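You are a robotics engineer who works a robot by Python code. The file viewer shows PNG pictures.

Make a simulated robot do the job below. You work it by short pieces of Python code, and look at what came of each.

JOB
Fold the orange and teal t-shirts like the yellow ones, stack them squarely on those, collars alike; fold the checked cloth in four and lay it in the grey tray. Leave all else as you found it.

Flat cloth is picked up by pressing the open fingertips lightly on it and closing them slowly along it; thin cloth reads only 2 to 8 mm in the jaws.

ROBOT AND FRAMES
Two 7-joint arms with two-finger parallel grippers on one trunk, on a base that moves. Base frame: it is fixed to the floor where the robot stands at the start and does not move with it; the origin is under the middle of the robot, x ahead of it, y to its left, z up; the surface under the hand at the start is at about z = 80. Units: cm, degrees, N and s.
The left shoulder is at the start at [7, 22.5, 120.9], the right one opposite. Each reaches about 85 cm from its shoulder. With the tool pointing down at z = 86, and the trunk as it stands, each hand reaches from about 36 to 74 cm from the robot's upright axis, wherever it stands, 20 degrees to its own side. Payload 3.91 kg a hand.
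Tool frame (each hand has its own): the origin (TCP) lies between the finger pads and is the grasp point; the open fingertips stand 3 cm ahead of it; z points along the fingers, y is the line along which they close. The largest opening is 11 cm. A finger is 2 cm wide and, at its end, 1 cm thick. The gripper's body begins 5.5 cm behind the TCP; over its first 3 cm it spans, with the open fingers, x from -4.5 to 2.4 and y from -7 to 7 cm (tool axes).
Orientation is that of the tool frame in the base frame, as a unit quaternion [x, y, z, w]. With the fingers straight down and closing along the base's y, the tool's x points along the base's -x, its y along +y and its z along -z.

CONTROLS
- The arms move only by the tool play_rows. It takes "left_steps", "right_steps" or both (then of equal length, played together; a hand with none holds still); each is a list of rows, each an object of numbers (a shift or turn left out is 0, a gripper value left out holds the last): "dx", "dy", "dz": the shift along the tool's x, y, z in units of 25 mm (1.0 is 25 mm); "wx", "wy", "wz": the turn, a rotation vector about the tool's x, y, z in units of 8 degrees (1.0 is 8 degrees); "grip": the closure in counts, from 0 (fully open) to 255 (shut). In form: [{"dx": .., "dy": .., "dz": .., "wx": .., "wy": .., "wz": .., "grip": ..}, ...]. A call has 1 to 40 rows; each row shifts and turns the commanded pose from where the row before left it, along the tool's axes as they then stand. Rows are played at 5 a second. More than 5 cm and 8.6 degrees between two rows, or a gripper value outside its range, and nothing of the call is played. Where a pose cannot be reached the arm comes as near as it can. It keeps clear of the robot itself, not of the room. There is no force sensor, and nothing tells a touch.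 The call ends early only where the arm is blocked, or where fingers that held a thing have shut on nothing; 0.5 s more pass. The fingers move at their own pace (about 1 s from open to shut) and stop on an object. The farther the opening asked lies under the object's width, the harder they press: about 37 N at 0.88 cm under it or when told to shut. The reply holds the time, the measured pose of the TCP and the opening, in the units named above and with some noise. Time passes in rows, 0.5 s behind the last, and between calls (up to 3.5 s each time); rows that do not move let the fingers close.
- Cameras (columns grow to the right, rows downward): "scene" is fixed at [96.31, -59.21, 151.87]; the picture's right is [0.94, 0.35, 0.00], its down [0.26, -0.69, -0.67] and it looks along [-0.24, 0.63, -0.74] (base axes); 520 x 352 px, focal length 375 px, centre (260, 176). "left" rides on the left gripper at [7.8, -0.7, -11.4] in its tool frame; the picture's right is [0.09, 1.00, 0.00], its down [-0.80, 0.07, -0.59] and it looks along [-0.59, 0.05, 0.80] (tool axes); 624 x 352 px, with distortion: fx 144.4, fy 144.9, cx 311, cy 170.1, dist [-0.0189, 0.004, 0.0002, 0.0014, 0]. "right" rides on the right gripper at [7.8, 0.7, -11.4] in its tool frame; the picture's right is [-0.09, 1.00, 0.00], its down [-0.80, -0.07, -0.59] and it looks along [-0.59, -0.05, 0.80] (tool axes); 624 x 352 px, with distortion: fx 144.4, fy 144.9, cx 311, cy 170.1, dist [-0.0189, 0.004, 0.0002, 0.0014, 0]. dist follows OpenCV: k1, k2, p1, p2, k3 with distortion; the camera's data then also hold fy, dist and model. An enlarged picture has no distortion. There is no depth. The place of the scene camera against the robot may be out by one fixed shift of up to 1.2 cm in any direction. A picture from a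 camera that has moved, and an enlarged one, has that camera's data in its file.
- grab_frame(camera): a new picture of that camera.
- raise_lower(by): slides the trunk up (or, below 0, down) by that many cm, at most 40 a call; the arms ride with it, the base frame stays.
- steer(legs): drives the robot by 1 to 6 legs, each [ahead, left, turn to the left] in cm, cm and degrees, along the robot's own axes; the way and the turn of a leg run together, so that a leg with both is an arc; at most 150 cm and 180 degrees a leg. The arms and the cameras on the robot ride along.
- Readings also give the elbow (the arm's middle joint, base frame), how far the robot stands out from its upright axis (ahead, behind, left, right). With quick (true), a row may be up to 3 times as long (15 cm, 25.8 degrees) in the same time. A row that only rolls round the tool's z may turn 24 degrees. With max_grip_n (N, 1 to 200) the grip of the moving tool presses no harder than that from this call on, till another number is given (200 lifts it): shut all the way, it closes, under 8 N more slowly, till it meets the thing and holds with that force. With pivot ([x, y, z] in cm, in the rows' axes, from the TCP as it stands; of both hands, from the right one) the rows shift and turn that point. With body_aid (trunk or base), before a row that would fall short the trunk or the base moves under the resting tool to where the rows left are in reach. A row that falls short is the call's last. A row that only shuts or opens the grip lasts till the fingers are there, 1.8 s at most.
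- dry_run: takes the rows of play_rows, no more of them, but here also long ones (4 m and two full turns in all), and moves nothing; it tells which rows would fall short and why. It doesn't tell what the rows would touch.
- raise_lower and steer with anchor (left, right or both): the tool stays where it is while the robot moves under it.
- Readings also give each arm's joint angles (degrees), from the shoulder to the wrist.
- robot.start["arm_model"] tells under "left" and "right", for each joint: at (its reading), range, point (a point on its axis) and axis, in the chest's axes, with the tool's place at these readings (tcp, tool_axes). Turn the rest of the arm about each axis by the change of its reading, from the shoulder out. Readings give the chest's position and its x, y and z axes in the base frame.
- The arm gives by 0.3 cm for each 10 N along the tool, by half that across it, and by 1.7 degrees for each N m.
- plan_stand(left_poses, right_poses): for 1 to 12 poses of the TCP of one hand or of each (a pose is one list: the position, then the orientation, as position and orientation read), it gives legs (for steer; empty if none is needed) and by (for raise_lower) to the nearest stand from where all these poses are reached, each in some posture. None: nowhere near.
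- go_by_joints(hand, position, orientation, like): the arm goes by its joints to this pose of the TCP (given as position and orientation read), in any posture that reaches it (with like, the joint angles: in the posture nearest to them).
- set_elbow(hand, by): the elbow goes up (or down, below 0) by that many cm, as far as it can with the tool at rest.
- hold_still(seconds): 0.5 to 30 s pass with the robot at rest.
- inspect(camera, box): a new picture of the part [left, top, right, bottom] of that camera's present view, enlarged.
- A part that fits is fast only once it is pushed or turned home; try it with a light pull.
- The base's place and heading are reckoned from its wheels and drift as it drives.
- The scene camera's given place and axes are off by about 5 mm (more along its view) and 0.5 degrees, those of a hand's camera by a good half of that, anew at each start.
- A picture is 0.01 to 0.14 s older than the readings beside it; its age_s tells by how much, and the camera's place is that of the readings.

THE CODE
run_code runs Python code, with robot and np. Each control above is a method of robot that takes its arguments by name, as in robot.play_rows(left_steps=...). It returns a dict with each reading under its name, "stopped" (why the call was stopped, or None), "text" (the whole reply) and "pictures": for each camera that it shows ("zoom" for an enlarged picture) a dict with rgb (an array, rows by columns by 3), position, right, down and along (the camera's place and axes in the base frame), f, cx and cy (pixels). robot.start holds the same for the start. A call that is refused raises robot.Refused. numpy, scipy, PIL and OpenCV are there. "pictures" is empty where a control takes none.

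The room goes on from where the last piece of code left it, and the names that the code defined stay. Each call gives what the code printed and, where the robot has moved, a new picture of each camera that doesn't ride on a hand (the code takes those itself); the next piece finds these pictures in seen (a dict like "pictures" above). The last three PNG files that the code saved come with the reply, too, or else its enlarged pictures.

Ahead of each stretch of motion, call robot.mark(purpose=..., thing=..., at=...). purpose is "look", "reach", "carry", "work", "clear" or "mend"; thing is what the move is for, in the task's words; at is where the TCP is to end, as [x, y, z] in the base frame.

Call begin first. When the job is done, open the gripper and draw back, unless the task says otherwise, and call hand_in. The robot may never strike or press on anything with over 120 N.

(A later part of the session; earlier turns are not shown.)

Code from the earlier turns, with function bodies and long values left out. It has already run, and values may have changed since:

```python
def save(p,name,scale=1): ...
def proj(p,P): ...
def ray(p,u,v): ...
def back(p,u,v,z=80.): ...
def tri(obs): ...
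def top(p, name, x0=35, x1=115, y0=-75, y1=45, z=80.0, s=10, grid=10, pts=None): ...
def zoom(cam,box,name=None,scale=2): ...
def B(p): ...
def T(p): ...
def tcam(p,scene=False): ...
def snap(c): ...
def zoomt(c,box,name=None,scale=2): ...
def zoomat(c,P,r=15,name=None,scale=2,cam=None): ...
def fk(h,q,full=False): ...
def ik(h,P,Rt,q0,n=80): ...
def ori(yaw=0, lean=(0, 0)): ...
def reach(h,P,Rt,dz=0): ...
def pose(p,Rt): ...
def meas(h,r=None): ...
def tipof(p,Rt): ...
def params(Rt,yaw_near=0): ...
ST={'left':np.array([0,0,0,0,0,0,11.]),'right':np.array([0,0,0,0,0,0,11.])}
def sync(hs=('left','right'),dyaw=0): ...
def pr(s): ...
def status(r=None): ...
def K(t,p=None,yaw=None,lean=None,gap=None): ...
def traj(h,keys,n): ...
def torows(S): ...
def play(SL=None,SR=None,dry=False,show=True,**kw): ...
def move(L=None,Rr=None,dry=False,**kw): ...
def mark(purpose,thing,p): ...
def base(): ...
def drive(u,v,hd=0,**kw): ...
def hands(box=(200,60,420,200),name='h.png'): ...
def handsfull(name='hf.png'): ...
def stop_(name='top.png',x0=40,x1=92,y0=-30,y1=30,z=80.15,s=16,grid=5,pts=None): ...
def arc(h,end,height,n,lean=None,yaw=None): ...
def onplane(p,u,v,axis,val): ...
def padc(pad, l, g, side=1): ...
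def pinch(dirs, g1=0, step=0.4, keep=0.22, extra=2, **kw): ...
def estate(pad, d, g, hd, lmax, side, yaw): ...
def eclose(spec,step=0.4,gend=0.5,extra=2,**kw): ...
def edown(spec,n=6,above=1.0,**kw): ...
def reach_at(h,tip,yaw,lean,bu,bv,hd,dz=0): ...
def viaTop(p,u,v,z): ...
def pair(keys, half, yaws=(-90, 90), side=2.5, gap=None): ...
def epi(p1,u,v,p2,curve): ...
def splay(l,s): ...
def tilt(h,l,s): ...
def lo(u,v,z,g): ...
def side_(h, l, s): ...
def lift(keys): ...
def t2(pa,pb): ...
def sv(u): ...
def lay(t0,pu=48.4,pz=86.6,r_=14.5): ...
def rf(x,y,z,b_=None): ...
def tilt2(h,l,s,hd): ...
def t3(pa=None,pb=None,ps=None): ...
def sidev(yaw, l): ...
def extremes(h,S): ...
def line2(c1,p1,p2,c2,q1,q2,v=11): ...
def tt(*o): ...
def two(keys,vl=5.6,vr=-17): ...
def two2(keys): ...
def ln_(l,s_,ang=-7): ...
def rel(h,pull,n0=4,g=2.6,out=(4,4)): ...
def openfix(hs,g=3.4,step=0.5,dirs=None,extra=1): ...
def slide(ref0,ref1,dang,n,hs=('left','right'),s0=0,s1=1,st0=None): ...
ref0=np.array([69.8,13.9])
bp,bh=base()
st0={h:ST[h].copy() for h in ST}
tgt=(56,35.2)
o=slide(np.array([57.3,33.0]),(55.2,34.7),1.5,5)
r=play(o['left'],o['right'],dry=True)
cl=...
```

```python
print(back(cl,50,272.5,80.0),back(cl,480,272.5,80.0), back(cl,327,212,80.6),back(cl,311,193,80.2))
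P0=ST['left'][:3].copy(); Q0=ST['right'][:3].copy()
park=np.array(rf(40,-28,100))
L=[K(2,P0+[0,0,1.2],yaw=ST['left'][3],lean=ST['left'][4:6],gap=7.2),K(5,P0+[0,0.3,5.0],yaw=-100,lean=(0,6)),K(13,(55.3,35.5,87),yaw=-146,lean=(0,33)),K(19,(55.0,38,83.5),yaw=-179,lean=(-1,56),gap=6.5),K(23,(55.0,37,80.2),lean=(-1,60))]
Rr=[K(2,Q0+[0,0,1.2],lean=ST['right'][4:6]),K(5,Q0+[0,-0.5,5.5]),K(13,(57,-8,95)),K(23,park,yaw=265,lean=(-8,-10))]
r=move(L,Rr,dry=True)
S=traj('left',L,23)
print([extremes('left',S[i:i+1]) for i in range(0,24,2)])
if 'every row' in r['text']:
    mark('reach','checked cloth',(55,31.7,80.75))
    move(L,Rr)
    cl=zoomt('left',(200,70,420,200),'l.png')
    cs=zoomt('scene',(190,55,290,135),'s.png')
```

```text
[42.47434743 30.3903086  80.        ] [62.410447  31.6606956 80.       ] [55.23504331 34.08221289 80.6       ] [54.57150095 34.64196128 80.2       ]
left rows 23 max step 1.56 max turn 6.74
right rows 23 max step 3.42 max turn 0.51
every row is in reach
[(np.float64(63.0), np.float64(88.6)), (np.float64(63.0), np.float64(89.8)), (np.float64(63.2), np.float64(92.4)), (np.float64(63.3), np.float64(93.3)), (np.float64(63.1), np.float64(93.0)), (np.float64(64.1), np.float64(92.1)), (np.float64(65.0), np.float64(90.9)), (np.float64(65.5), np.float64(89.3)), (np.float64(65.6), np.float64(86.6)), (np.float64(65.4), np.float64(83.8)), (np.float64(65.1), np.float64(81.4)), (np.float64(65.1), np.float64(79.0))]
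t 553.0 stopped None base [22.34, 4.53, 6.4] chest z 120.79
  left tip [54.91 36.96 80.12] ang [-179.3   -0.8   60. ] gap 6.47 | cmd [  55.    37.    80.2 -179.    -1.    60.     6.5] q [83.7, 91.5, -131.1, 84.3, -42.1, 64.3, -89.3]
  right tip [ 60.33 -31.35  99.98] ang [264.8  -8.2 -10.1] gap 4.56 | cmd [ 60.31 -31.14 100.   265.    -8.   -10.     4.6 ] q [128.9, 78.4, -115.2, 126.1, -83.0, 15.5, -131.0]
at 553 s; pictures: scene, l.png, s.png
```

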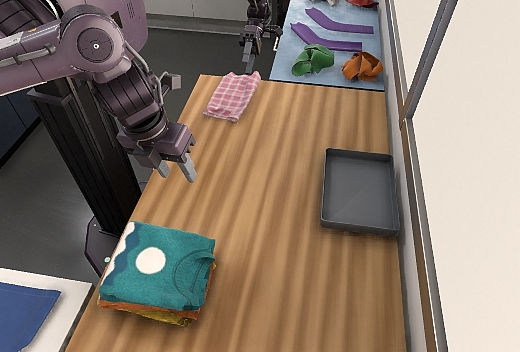

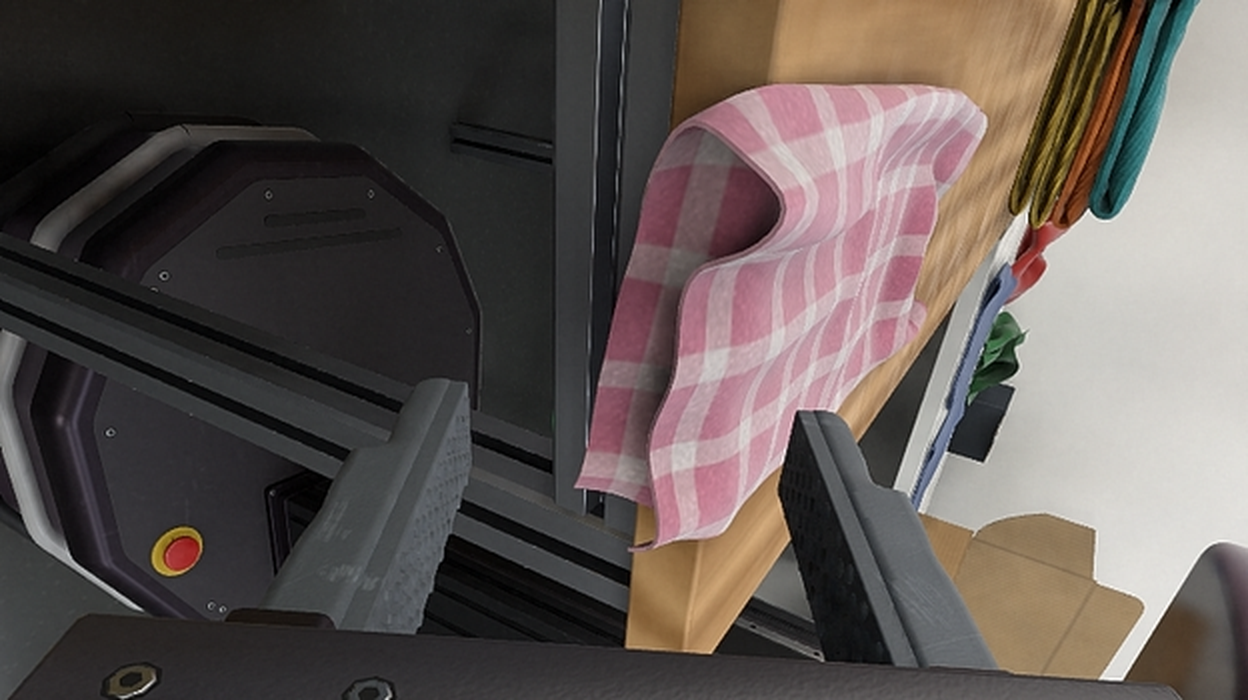

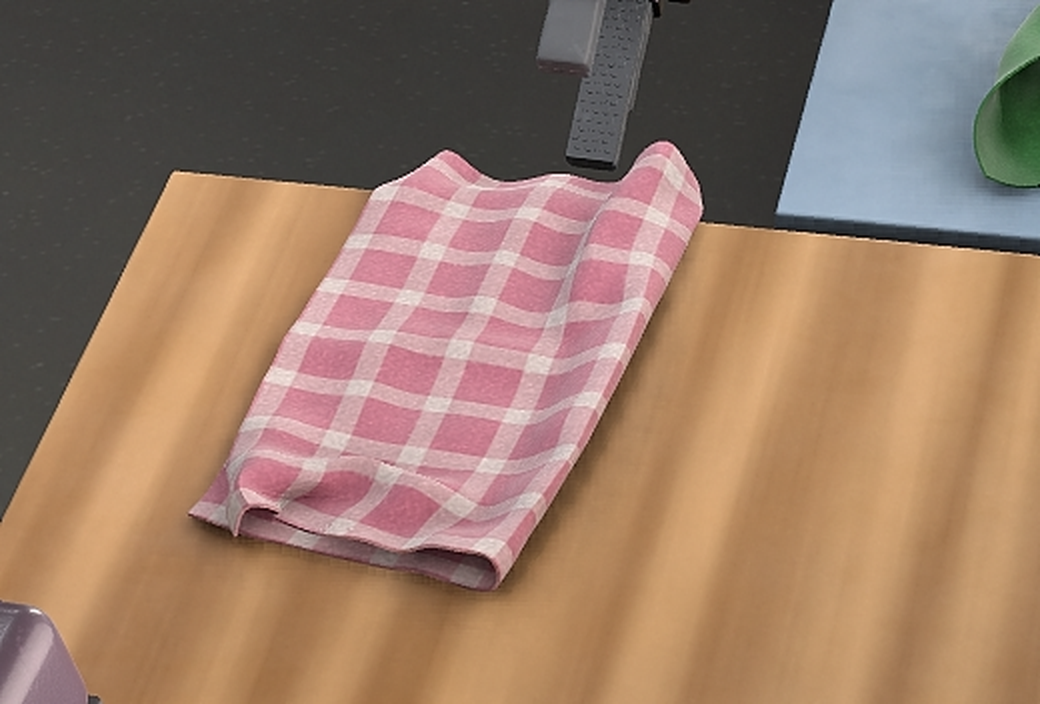

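```python
def onu(c,x,y,u):
    d=ray(c,x/2,y/2); o=np.asarray(c['position']); return (o+d*(u-o[0])/d[0]).round(2)
print('lower rim',onu(cl,604,372,54.6),onu(cl,630,260,57.3),onu(cl,583,470,51.8))
print('top rim',onu(cl,675,380,55.2),onu(cl,695,278,58.1),onu(cl,651,455,52.3))
print('table edge',back(cl,385,40,80.),back(cl,348.5,271,80.),back(cl,344,324,80.))
for nm,(x,y) in dict(lowR_near=(190,515),lowR_far=(492,589),topR_r2=(343,533),r2c6=(413,443),r2c5=(440,402),r2c4=(457,347),r2c3=(483,307),r2c2=(507,258),r2c1=(525,213)).items():
    print(nm,back(cs,x/2,y/2,80.3).round(2))
```

```text
lower rim [54.6  33.85 77.49] [57.3  33.19 77.59] [51.8  34.25 77.29]
top rim [55.2  34.29 79.68] [58.1  35.73 80.46] [52.3  33.13 78.75]
table edge [61.32643659 32.2612058  80.        ] [49.07465183 31.73127843 80.        ] [43.80712269 30.73753777 80.        ]
lowR_near [48.43 12.14 80.3 ]
lowR_far [59.53  9.98 80.3 ]
topR_r2 [53.87 12.06 80.3 ]
r2c6 [55.12 17.37 80.3 ]
r2c5 [55.54 19.87 80.3 ]
r2c4 [55.43 23.21 80.3 ]
r2c3 [55.85 25.81 80.3 ]
r2c2 [56.08 29.04 80.3 ]
r2c1 [56.15 32.08 80.3 ]
at 553 s; pictures: none, as the robot has not moved
```

```python
def Cof(lowv,lowz,g,u=55.0,lv=60):
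    return np.array([u,lowv-g/2*np.cos(np.radians(lv)),lowz+g/2*np.sin(np.radians(lv))])
L=[K(3,Cof(36.4,76.0,8.5),gap=8.5,lean=(-2,60)),K(8,Cof(32.6,75.8,8.5))]
r=move(L,None,dry=True)
if 'every row' in r['text']:
    mark('reach','checked cloth',Cof(32.6,75.8,8.5))
    move(L,None)
    cl=zoomt('left',(200,70,420,200),'l.png')
    print('lower tip px',proj(cl,np.array([[56,32.6,75.8],[54,32.6,75.8],[56,31.2,80],[54,31.2,80],[56,31.2,77],[54,31.2,77]]))*2)
```

```text
left rows 8 max step 1.15 max turn 0.32
every row is in reach
t 554.9 stopped None base [22.34, 4.53, 6.4] chest z 120.79
  left tip [55.   30.4  79.48] ang [-178.7   -2.    59.9] gap 8.46 | cmd [  55.     30.48   79.48 -179.     -2.     60.      8.5 ] q [82.5, 93.4, -131.7, 96.6, -29.0, 54.5, -77.0]
  right tip [ 60.34 -31.33  99.97] ang [264.8  -8.3 -10. ] gap 4.56 | cmd [ 60.31 -31.14 100.   265.    -8.   -10.     4.6 ] q [128.9, 78.3, -115.2, 126.1, -82.9, 15.5, -131.0]
lower tip px [[426.87363891 377.67064522]
 [432.36730566 464.89618017]
 [642.8397444  415.15399894]
 [633.20042332 502.42357293]
 [517.68789219 373.25121608]
 [516.96591669 457.7254294 ]]
at 555 s; pictures: scene, l.png
```

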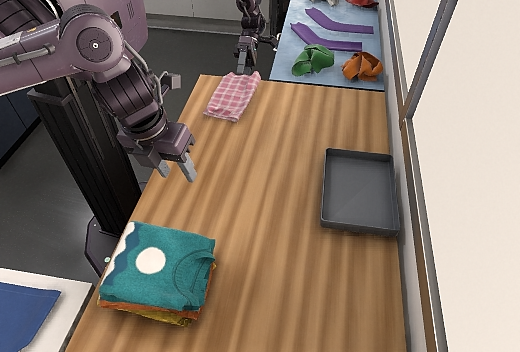

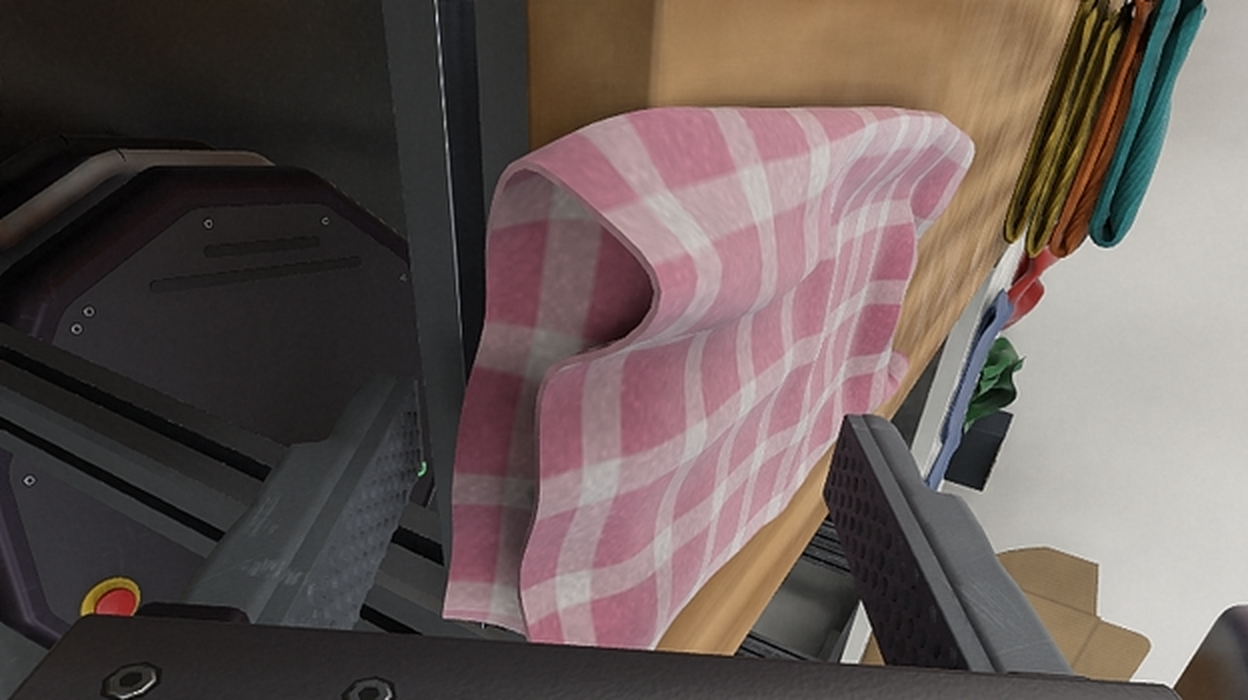

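```python
o2=np.array(cl['position']); print(o2)
Rg=ori(-179.3,(-0.8,60)); o1=np.array([54.91,36.96,80.12])+Rg@np.array([7.8,-0.7,-14.4]); print(o1)
def tri2(o1,d1,o2,d2):
    d1=d1/np.linalg.norm(d1); d2=d2/np.linalg.norm(d2); t=np.linalg.lstsq(np.c_[d1,-d2],o2-o1,rcond=None)[0]
    a=o1+t[0]*d1;b=o2+t[1]*d2; return ((a+b)/2).round(2),np.linalg.norm(a-b).round(2)
for P,(x,y) in [((54.6,33.85,77.49),(453,487)),((57.3,33.19,77.59),(482,337)),((55.2,34.29,79.68),(540,490)),((58.1,35.73,80.46),(556,362))]:
    print(tri2(o1,np.array(P)-o1,o2,ray(cl,x/2,y/2)), onu(cl,x,y,P[0]))
print(back(cl,327,25,80.),back(cl,330,1,80.),back(cl,264,50,77.))
```

```text
[62.43867032 43.39878857 86.08      ]
[62.53920395 49.87989252 86.72012305]
(array([54.57, 33.75, 77.41]), np.float64(0.06)) [54.6  33.76 77.4 ]
(array([57.15, 32.55, 77.21]), np.float64(0.11)) [57.3  32.78 77.37]
(array([54.71, 33.07, 79.03]), np.float64(0.25)) [55.2  33.62 79.32]
(array([57.31, 33.  , 79.2 ]), np.float64(0.18)) [58.1  34.47 80.12]
[61.98563383 32.11802556 80.        ] [62.54375566 32.0727522  80.        ] [60.9676082  30.97310456 77.        ]
at 555 s; pictures: none, as the robot has not moved
```

```python
ks=[(2,32.35,76.6,7.6),(5,32.8,77.8,6.0),(8,32.7,79.2,4.0),(11,32.15,80.25,1.8),(14,31.9,80.6,0.2),(15,31.9,80.6,0.0),(17,31.9,80.6,0.0)]
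L=[K(t,Cof(v,z,max(g,0.2)),gap=g) for t,v,z,g in ks]
S=traj('left',L,17); S[1:-1,6]=S[2:,6]   # the jaws lag by about a row
mark('reach','checked cloth',S[-1,:3])
play(S,None)
cl=zoomt('left',(200,70,420,200),'l.png')
cs=zoomt('scene',(190,55,290,135),'s.png')
```

```text
t 559.2 stopped None base [22.34, 4.53, 6.4] chest z 120.79
  left tip [54.95 31.8  80.62] ang [-178.9   -2.1   59.9] gap 0.27 | cmd [  55.     31.85   80.69 -179.     -2.     60.      0.  ] q [82.4, 95.2, -128.5, 95.8, -34.9, 56.0, -80.6]
  right tip [ 60.34 -31.33  99.98] ang [264.8  -8.3 -10. ] gap 4.56 | cmd [ 60.31 -31.14 100.   265.    -8.   -10.     4.6 ] q [128.9, 78.3, -115.2, 126.1, -82.9, 15.5, -131.0]
at 559 s; pictures: scene, l.png, s.png
```

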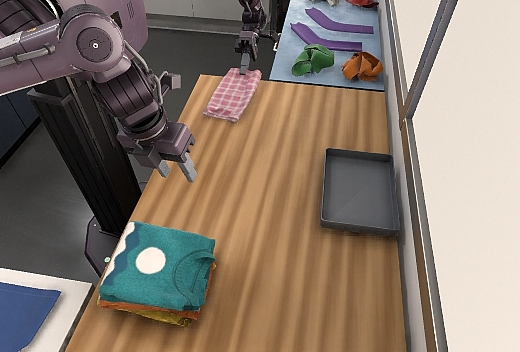

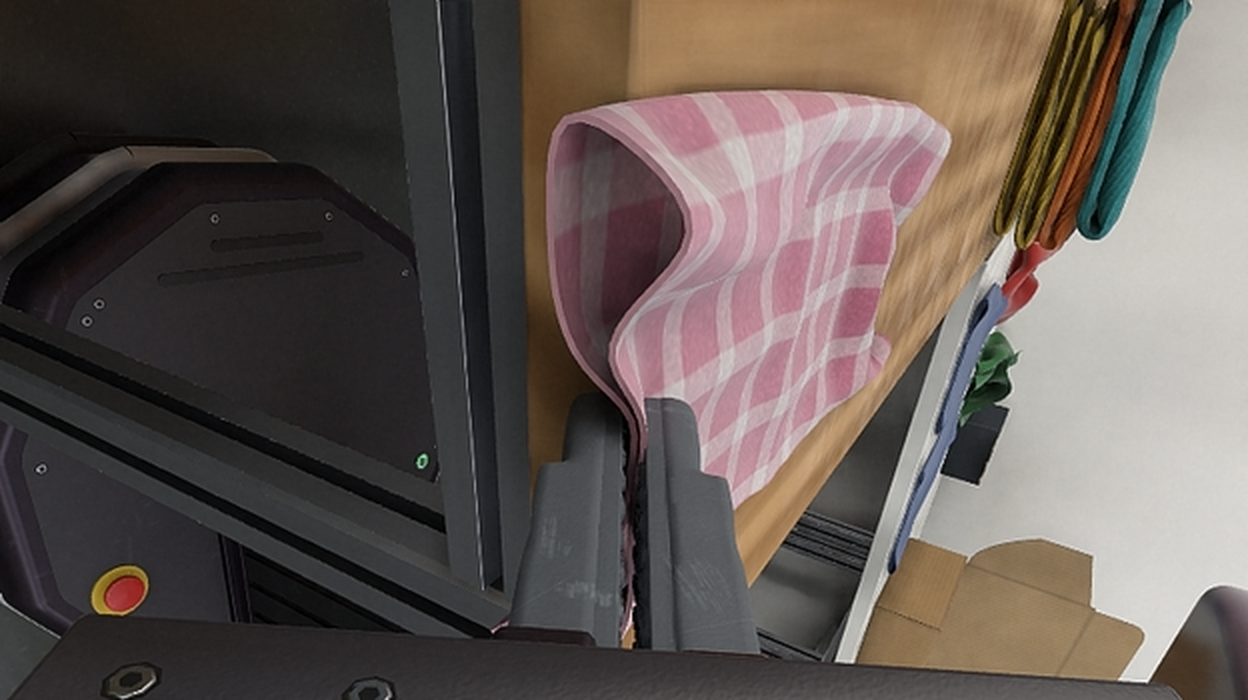

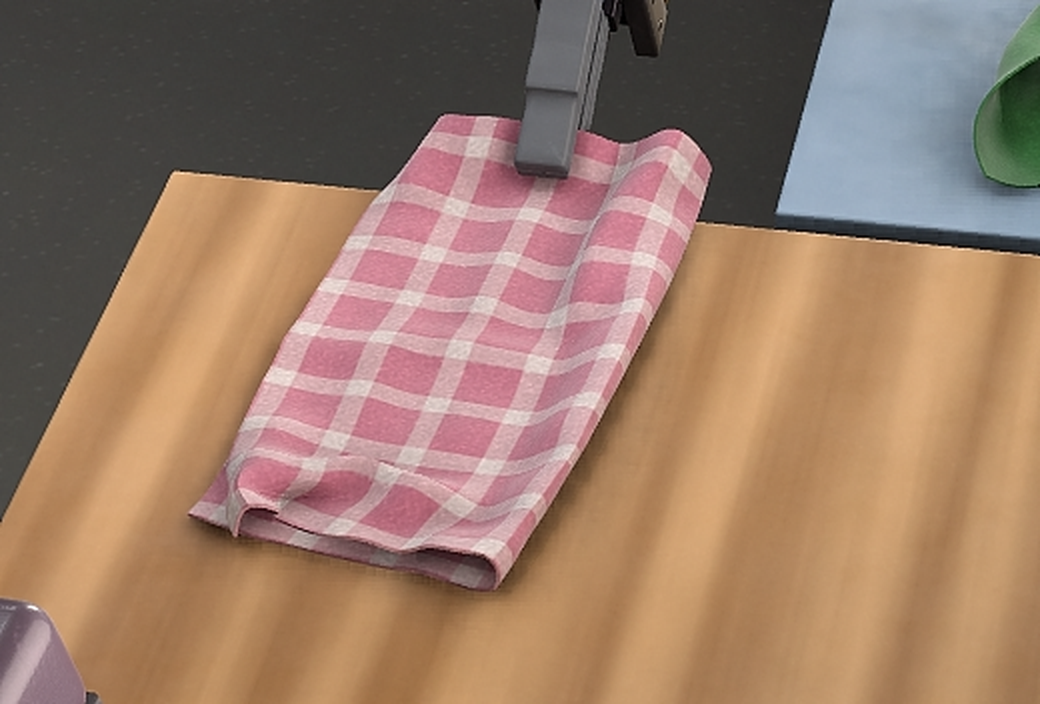

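```python
FK=[K(4,(55,30.5,83.8),yaw=-179,lean=(-2,48)),K(8,(55,28.0,86.8),lean=(-1.5,30)),K(12,(54.9,24.8,88.9),lean=(-1,12)),K(16,(54.8,21.2,89.5),yaw=-182,lean=(-1,-6)),
    K(20,(54.7,17.4,88.0),lean=(-2.5,-24)),K(24,(54.6,14.6,85.5),lean=(-4,-37)),K(28,(54.4,12.6,83.0),yaw=-185,lean=(-5,-45))]
SF=traj('left',FK,28)
r=play(SF,None,dry=True)
if 'every row' in r['text']:
    mark('work','checked cloth',SF[-1,:3])
    play(SF[:19],None)
    cl=zoomt('left',(200,70,420,200),'l.png')
    cs=zoomt('scene',(190,55,290,135),'s.png')
```

```text
left rows 28 max step 1.32 max turn 4.52
every row is in reach
t 563.5 stopped None base [22.34, 4.53, 6.4] chest z 120.88
  left tip [54.74 19.18 88.99] ang [-182.6   -1.5  -15. ] gap 0.27 | cmd [  54.75   19.24   88.98 -182.5    -1.75  -15.      0.  ] q [110.7, 40.4, -119.9, 138.8, -82.7, -0.6, 6.6]
  right tip [ 60.31 -31.42  99.95] ang [264.8  -8.3 -10. ] gap 4.56 | cmd [ 60.31 -31.14 100.   265.    -8.   -10.     4.6 ] q [129.2, 78.5, -115.5, 126.4, -82.9, 15.3, -131.0]
at 563 s; pictures: scene, l.png, s.png
```

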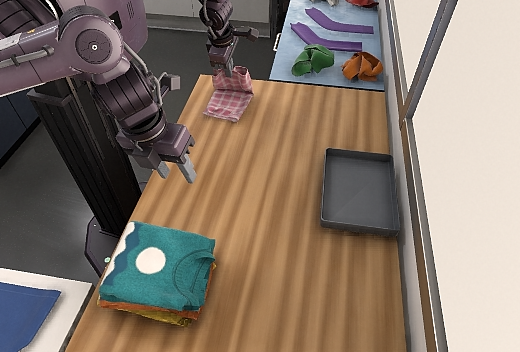

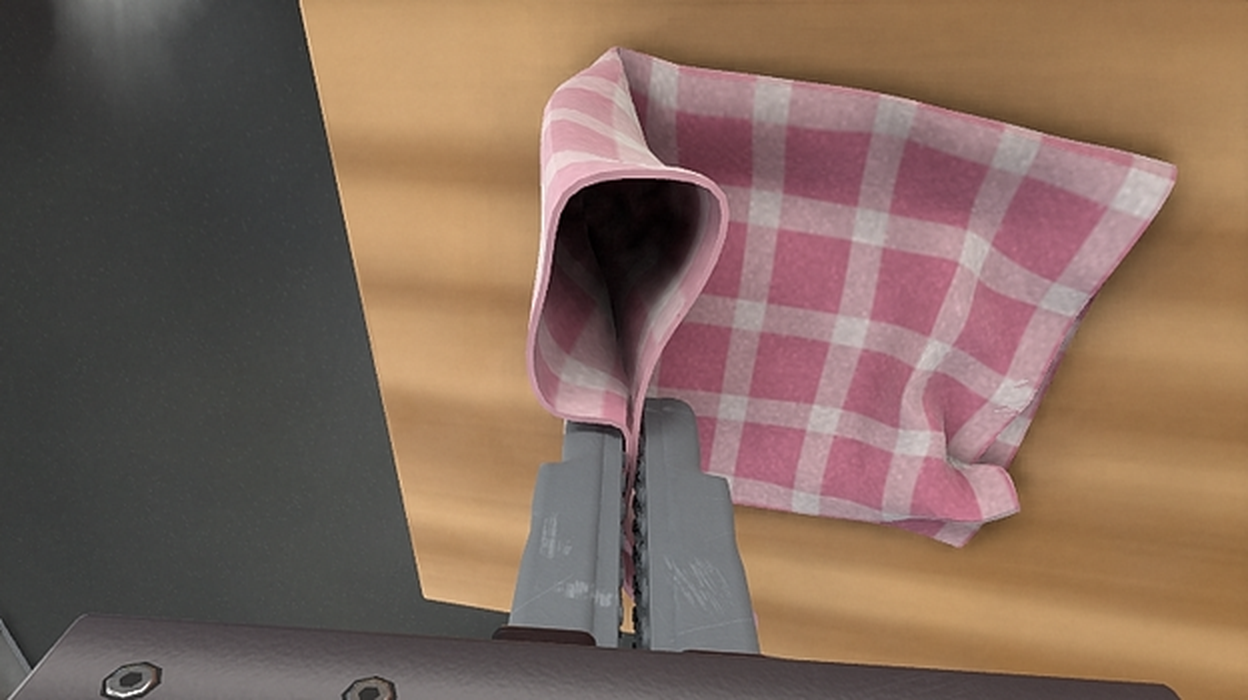

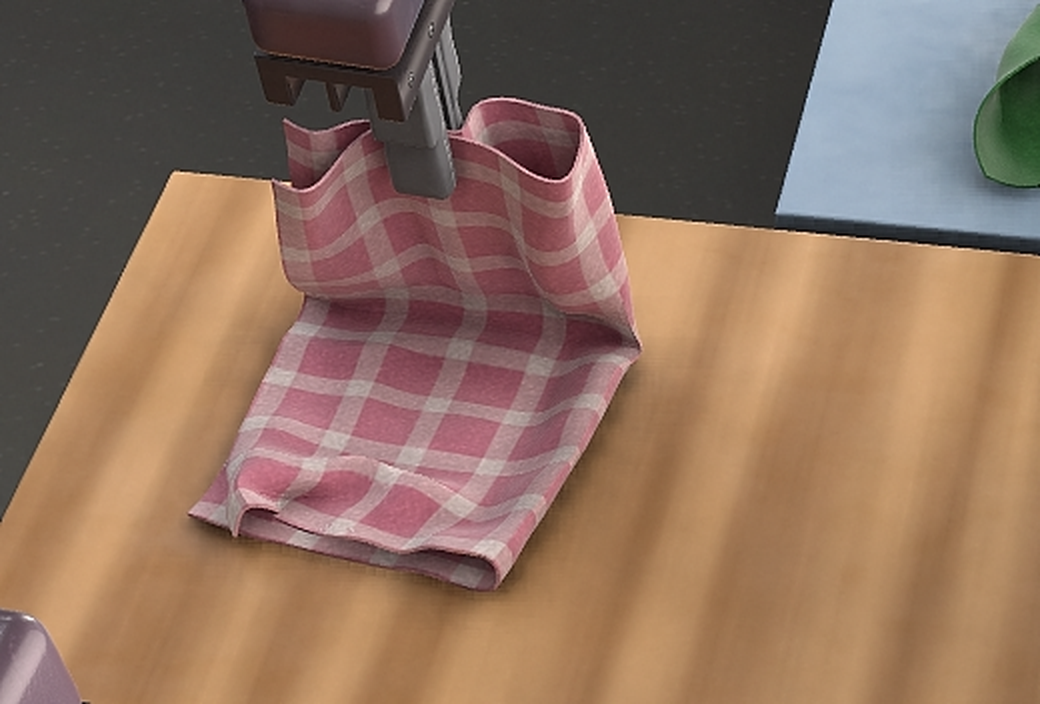

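```python
for nm,(x,y,z) in dict(spineR=(1176,170,81.0),lowhem=(962,546,80.2),r2c8=(1018,397,81.0),lowrim=(1062,352,80.2),kink=(617,48,81.0),r2c5=(748,315,80.4),r2c6=(850,330,80.4),hem_c6=(808,505,80.4)).items():
    print(nm,back(cl,x/2,y/2,z).round(2))
play(SF[18:26],None)
cl=zoomt('left',(200,70,420,200),'l.png')
cs=zoomt('scene',(190,65,280,135),'s.png')
```

```text
spineR [59.71  8.47 81.  ]
lowhem [48.15  9.9  80.2 ]
r2c8 [53.78 10.05 81.  ]
lowrim [54.93  9.15 80.2 ]
kink [61.35 21.99 81.  ]
r2c5 [54.89 17.88 80.4 ]
r2c6 [54.84 14.9  80.4 ]
hem_c6 [48.8  15.04 80.4 ]
t 566.0 stopped None base [22.34, 4.53, 6.4] chest z 120.76
  left tip [54.59 13.82 84.66] ang [-184.3   -4.2  -38.9] gap 0.27 | cmd [  54.55   13.96   84.76 -184.25   -4.25  -39.      0.  ] q [108.4, -8.3, -131.5, 116.9, -78.7, 15.2, 23.8]
  right tip [ 60.33 -31.53  99.91] ang [264.8  -8.3 -10. ] gap 4.56 | cmd [ 60.31 -31.14 100.   265.    -8.   -10.     4.6 ] q [129.3, 78.4, -115.4, 126.4, -83.0, 15.5, -130.8]
at 566 s; pictures: scene, l.png, s.png
```

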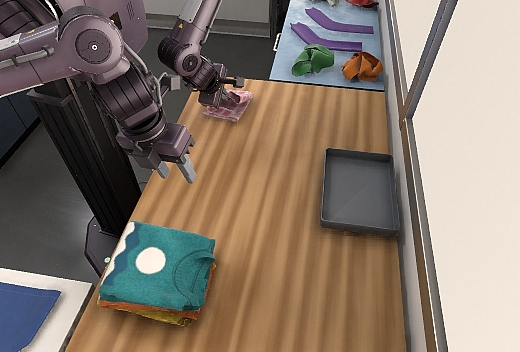

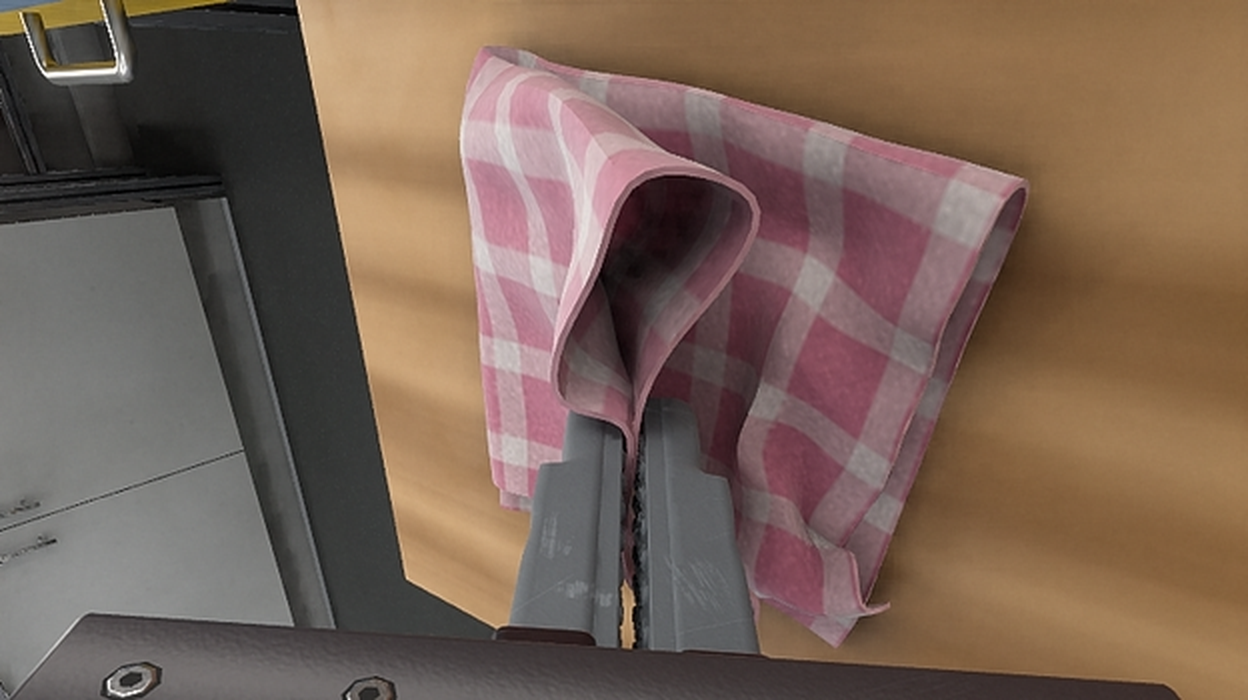

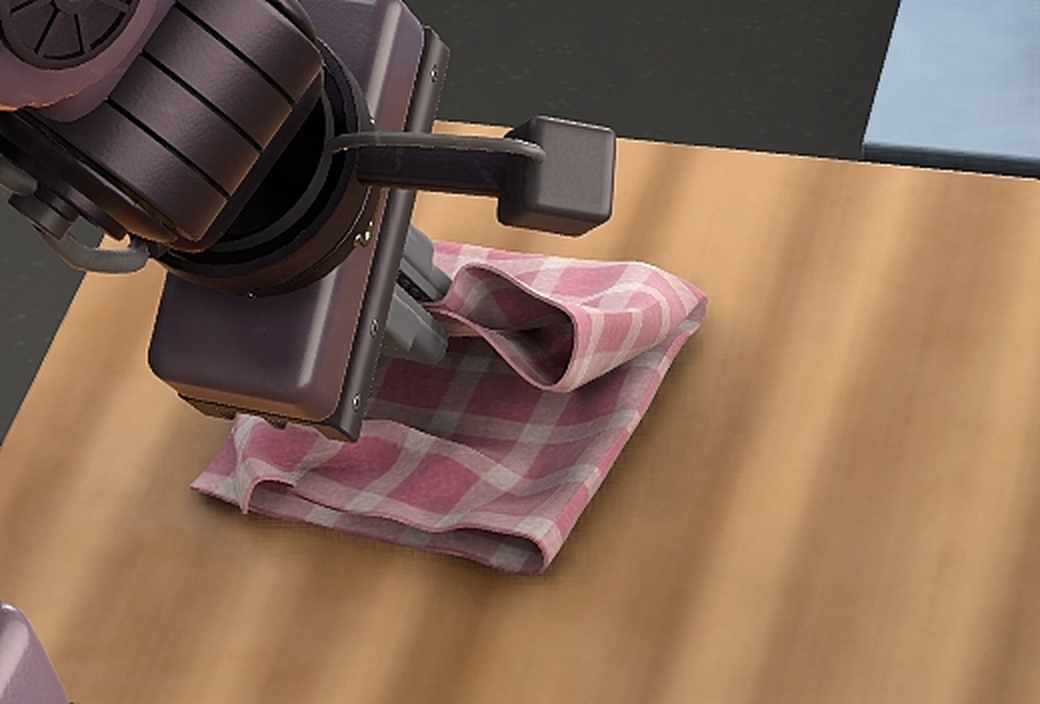

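```python
Pf=np.array([54.4,12.6,82.6])
mark('work','checked cloth',Pf)
move([K(4,Pf,yaw=-185,lean=(-5,-45))],None)
cl=zoomt('left',(200,70,420,200),'l0.png')
for nm,(x,y,z) in {}.items(): pass
cs=zoomt('scene',(190,65,280,135),'s.png')
```

```text
t 567.3 stopped None base [22.34, 4.53, 6.4] chest z 120.74
  left tip [54.41 12.43 82.5 ] ang [-184.6   -4.8  -44.8] gap 0.27 | cmd [  54.4   12.6   82.6 -185.    -5.   -45.     0. ] q [105.1, -19.5, -136.5, 107.9, -77.9, 20.5, 23.8]
  right tip [ 60.32 -31.53  99.92] ang [264.8  -8.3 -10. ] gap 4.56 | cmd [ 60.31 -31.14 100.   265.    -8.   -10.     4.6 ] q [129.3, 78.3, -115.4, 126.4, -83.0, 15.6, -130.7]
at 567 s; pictures: scene, l0.png, s.png
```

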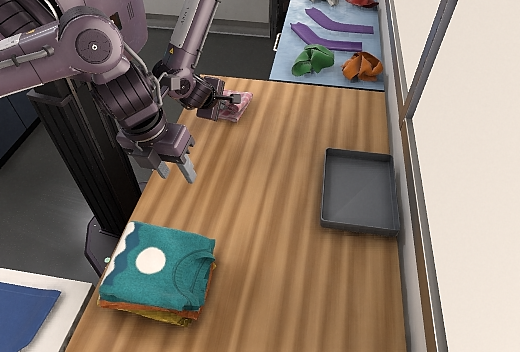

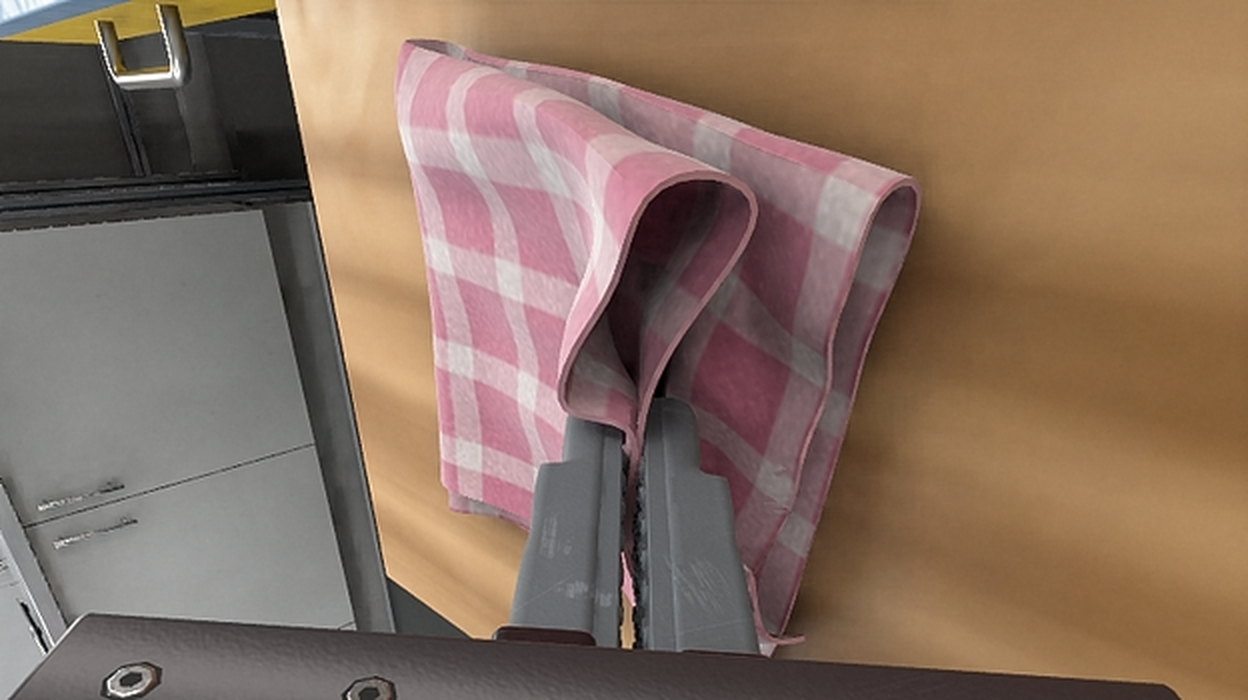

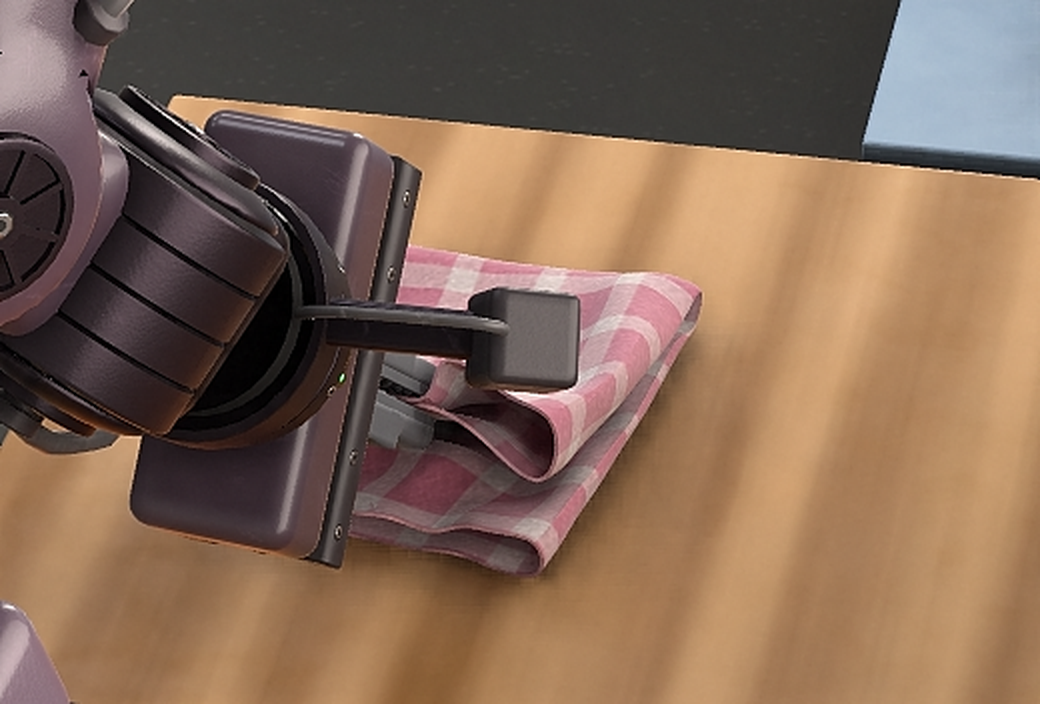

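```python
A,e1=tt((cs,546,560),(cl,917,190)); print('lower tube',A,e1, back(cl,917/2,190/2,80.7).round(2))
B_,e2=tt((cs,548,476),(cl,754,203)); print('upper tube low',B_,e2)
C_,e3=tt((cs,547,415),(cl,668,180)); print('upper tube top',C_,e3)
D_,e4=tt((cs,700,292),(cl,412,42)); print('kink',D_,e4)
print(back(cl,830/2,470/2,80.2), back(cl,785/2,483/2,81.0))
```

```text
lower tube [60.25  6.94 83.32] [0.28, 0.28] [59.64  8.14 80.7 ]
upper tube low [60.23  7.65 85.74] [0.32, 0.32]
upper tube top [60.78  5.93 89.15] [0.26, 0.26]
kink [61.3  27.27 78.  ] [0.26, 0.26]
[54.2482839   8.94725062 80.2       ] [54.02137445  9.45995509 81.        ]
at 567 s; pictures: none, as the robot has not moved
```

```python
st=ST['left'].copy(); Rg=ori(st[3],st[4:6]); yy=Rg[:,1]*np.sign(Rg[2,1]); P=st[:3]+[0,-0.2,0]
g=3.4; P1=P+yy*g/2
L=[K(1,P,gap=1.0),K(2,P+yy*0.25,gap=2.2),K(3,P+yy*0.8,gap=g),K(5,P1+[0,-0.3,0],gap=g,lean=(-5,-45)),K(10,P1+[-0.2,-4.3,0.2],lean=(-4,-38)),K(16,(56,8,90),yaw=-170,lean=(-2,-15))]
r=move(L,None,dry=True)
if 'every row' in r['text']:
    mark('clear','checked cloth',(56,8,90))
    move(L,None)
    cl=zoomt('left',(160,50,400,200),'l.png')
    cs=zoomt('scene',(190,65,280,135),'s.png')
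```

```text
left rows 16 max step 1.59 max turn 3.97
every row is in reach
t 570.9 stopped None base [22.34, 4.53, 6.4] chest z 120.78
  left tip [56.    7.89 89.92] ang [-169.9   -2.   -15.3] gap 3.35 | cmd [  56.     8.    90.  -170.    -2.   -15.     3.4] q [121.4, 10.5, -122.4, 127.2, -66.7, 14.7, 33.0]
  right tip [ 60.33 -31.5   99.92] ang [264.8  -8.3 -10. ] gap 4.56 | cmd [ 60.31 -31.14 100.   265.    -8.   -10.     4.6 ] q [129.3, 78.4, -115.5, 126.3, -83.0, 15.5, -130.9]
at 571 s; pictures: scene, l.png, s.png
```

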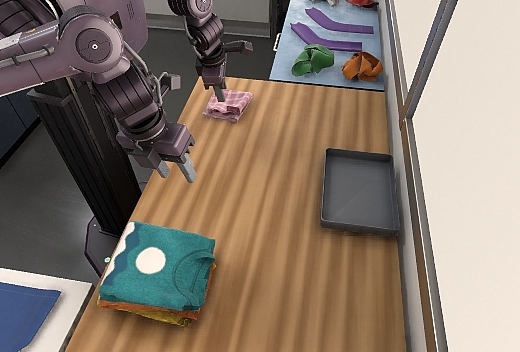

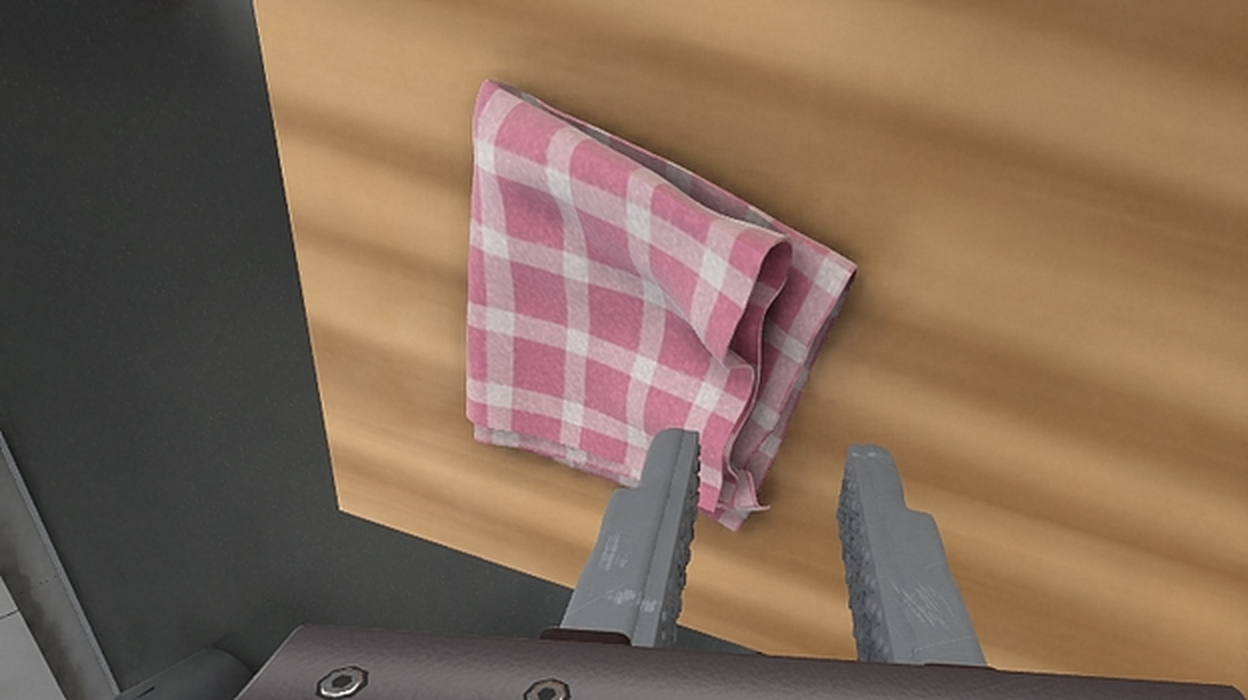

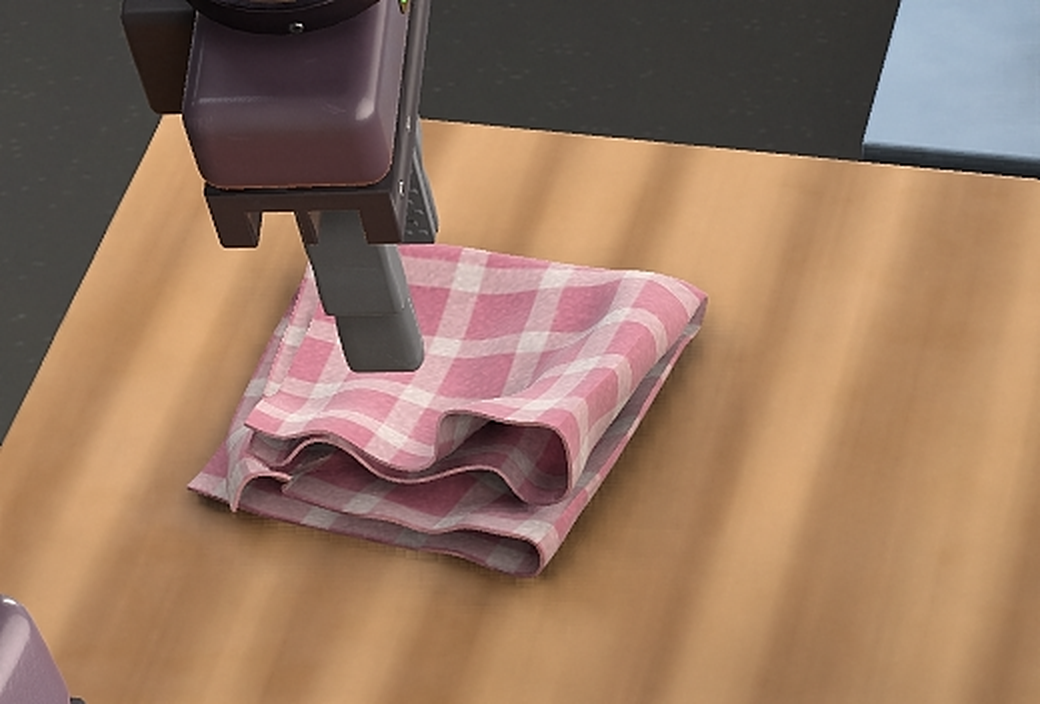

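```python
clA=cl
L=[K(7,(57.2,15.8,87.3),yaw=-160,lean=(0,0),gap=7.3)]
r=move(L,None,dry=True)
if 'every row' in r['text']:
    mark('reach','checked cloth',(57.2,15.8,80.45))
    move(L,None)
    cl=zoomt('left',(190,60,430,210),'l.png')
    top(snap('left'),'tl.png',44,66,4,28,z=81.0,s=32,grid=2)
    cs=zoomt('scene',(190,65,280,135),'s.png')
```

```text
left rows 7 max step 1.88 max turn 2.59
every row is in reach
t 572.7 stopped None base [22.34, 4.53, 6.4] chest z 120.85
  left tip [57.22 15.7  87.18] ang [-160.1   -0.1   -0.2] gap 7.25 | cmd [  57.2   15.8   87.3 -160.     0.     0.     7.3] q [115.0, 48.1, -127.9, 134.8, -65.5, -1.3, 15.8]
  right tip [ 60.35 -31.47  99.93] ang [264.8  -8.3 -10. ] gap 4.56 | cmd [ 60.31 -31.14 100.   265.    -8.   -10.     4.6 ] q [129.2, 78.5, -115.5, 126.3, -82.9, 15.4, -131.0]
at 573 s; pictures: scene, l.png, tl.png, s.png
```

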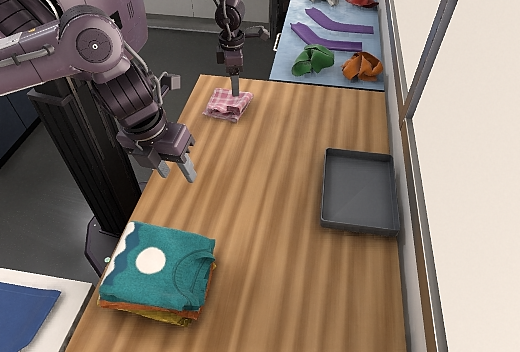

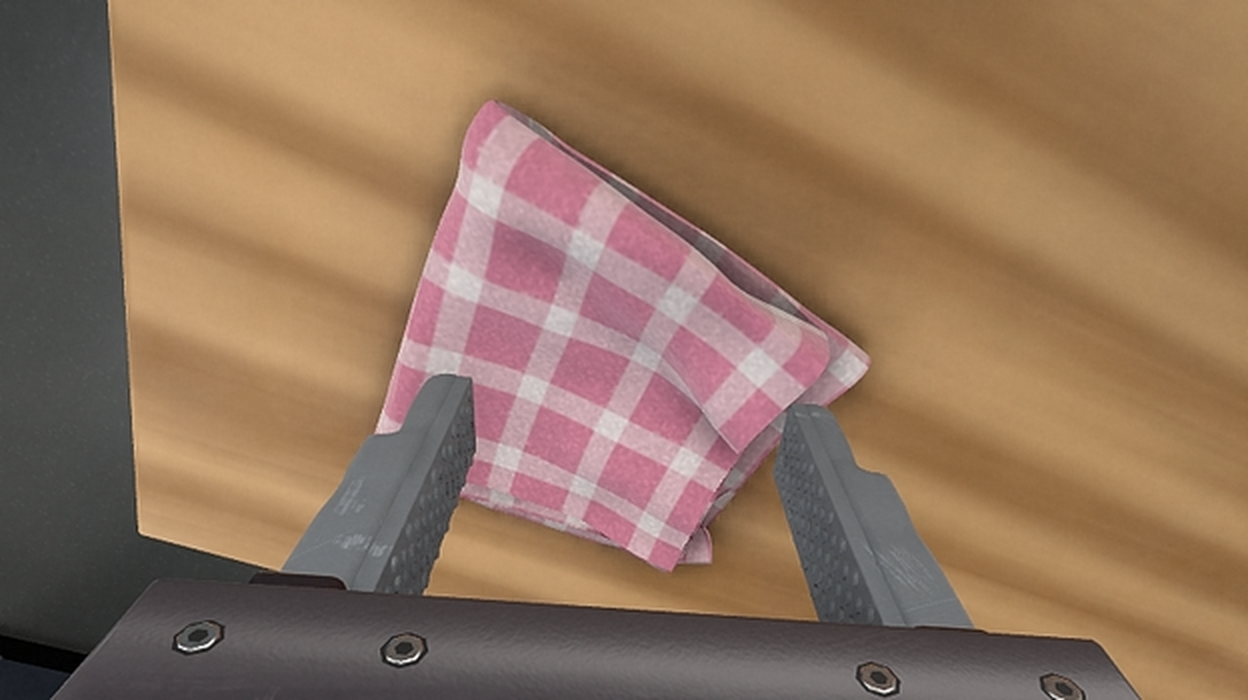

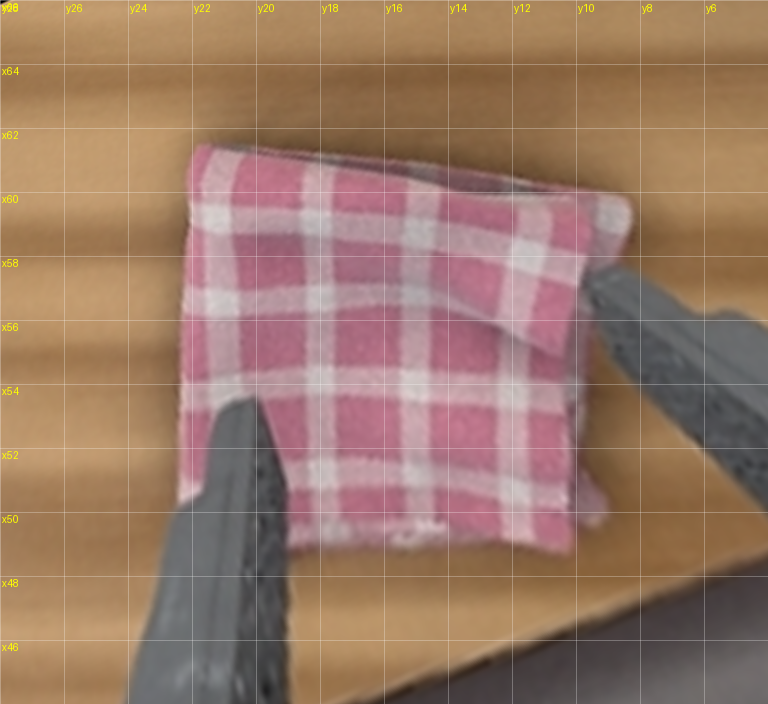

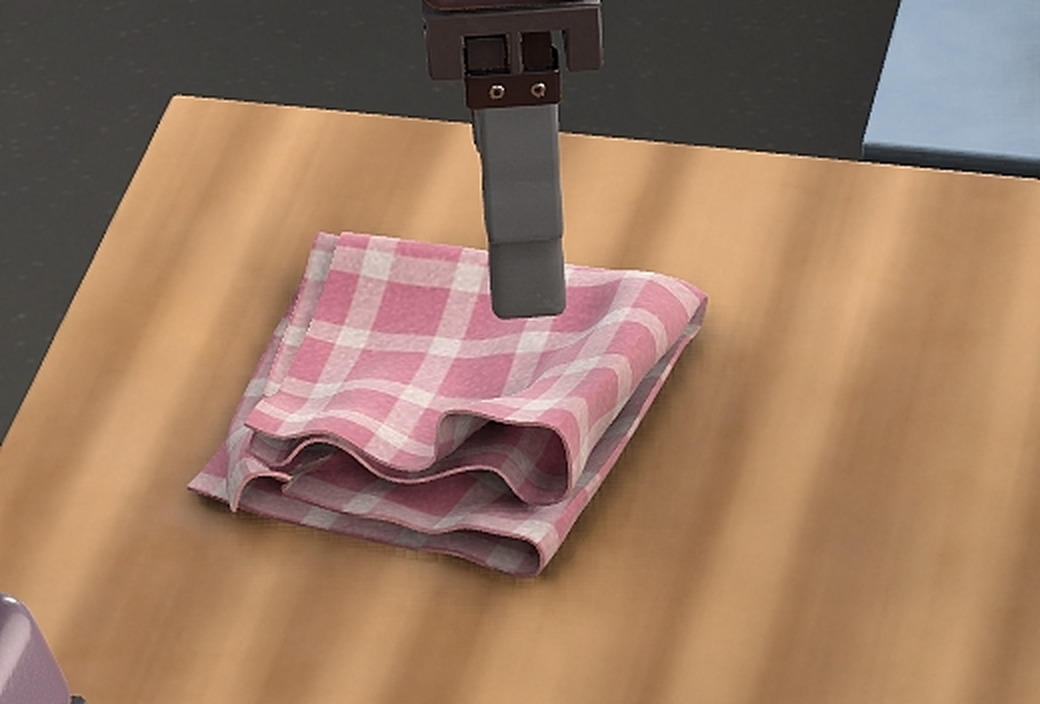

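```python
for nm,a,b in [('tube c0',(713,268),(756,369)),('hump rim',(725,358),(738,447)),('tube c1',(638,218),(678,300)),('tube c2',(557,183),(583,247)),('valley c0',(708,397),(685,463)),('r c1',(645,371),(608,426)),('r c2',(576,343),(533,390)),('outer rim',(785,240),(822,335)),('kink',(487,79),(493,100)),('low spine end',(857,268),(871,362))]:
    print(nm,*tt((clA,)+a,(cl,)+b))
```

```text
tube c0 [58.69 12.34 83.41] [0.04, 0.04]
hump rim [56.07 11.38 83.16] [0.03, 0.03]
tube c1 [59.3  15.21 82.82] [0.02, 0.02]
tube c2 [59.43 18.17 82.56] [0.01, 0.01]
valley c0 [53.95 12.08 81.53] [0.01, 0.01]
r c1 [53.72 14.97 80.67] [0.01, 0.01]
r c2 [53.89 17.87 80.73] [0.03, 0.03]
outer rim [59.99 10.63 82.09] [0.03, 0.03]
kink [61.47 21.65 81.18] [0.02, 0.02]
low spine end [59.74  8.28 81.19] [0.01, 0.01]
at 573 s; pictures: none, as the robot has not moved
```

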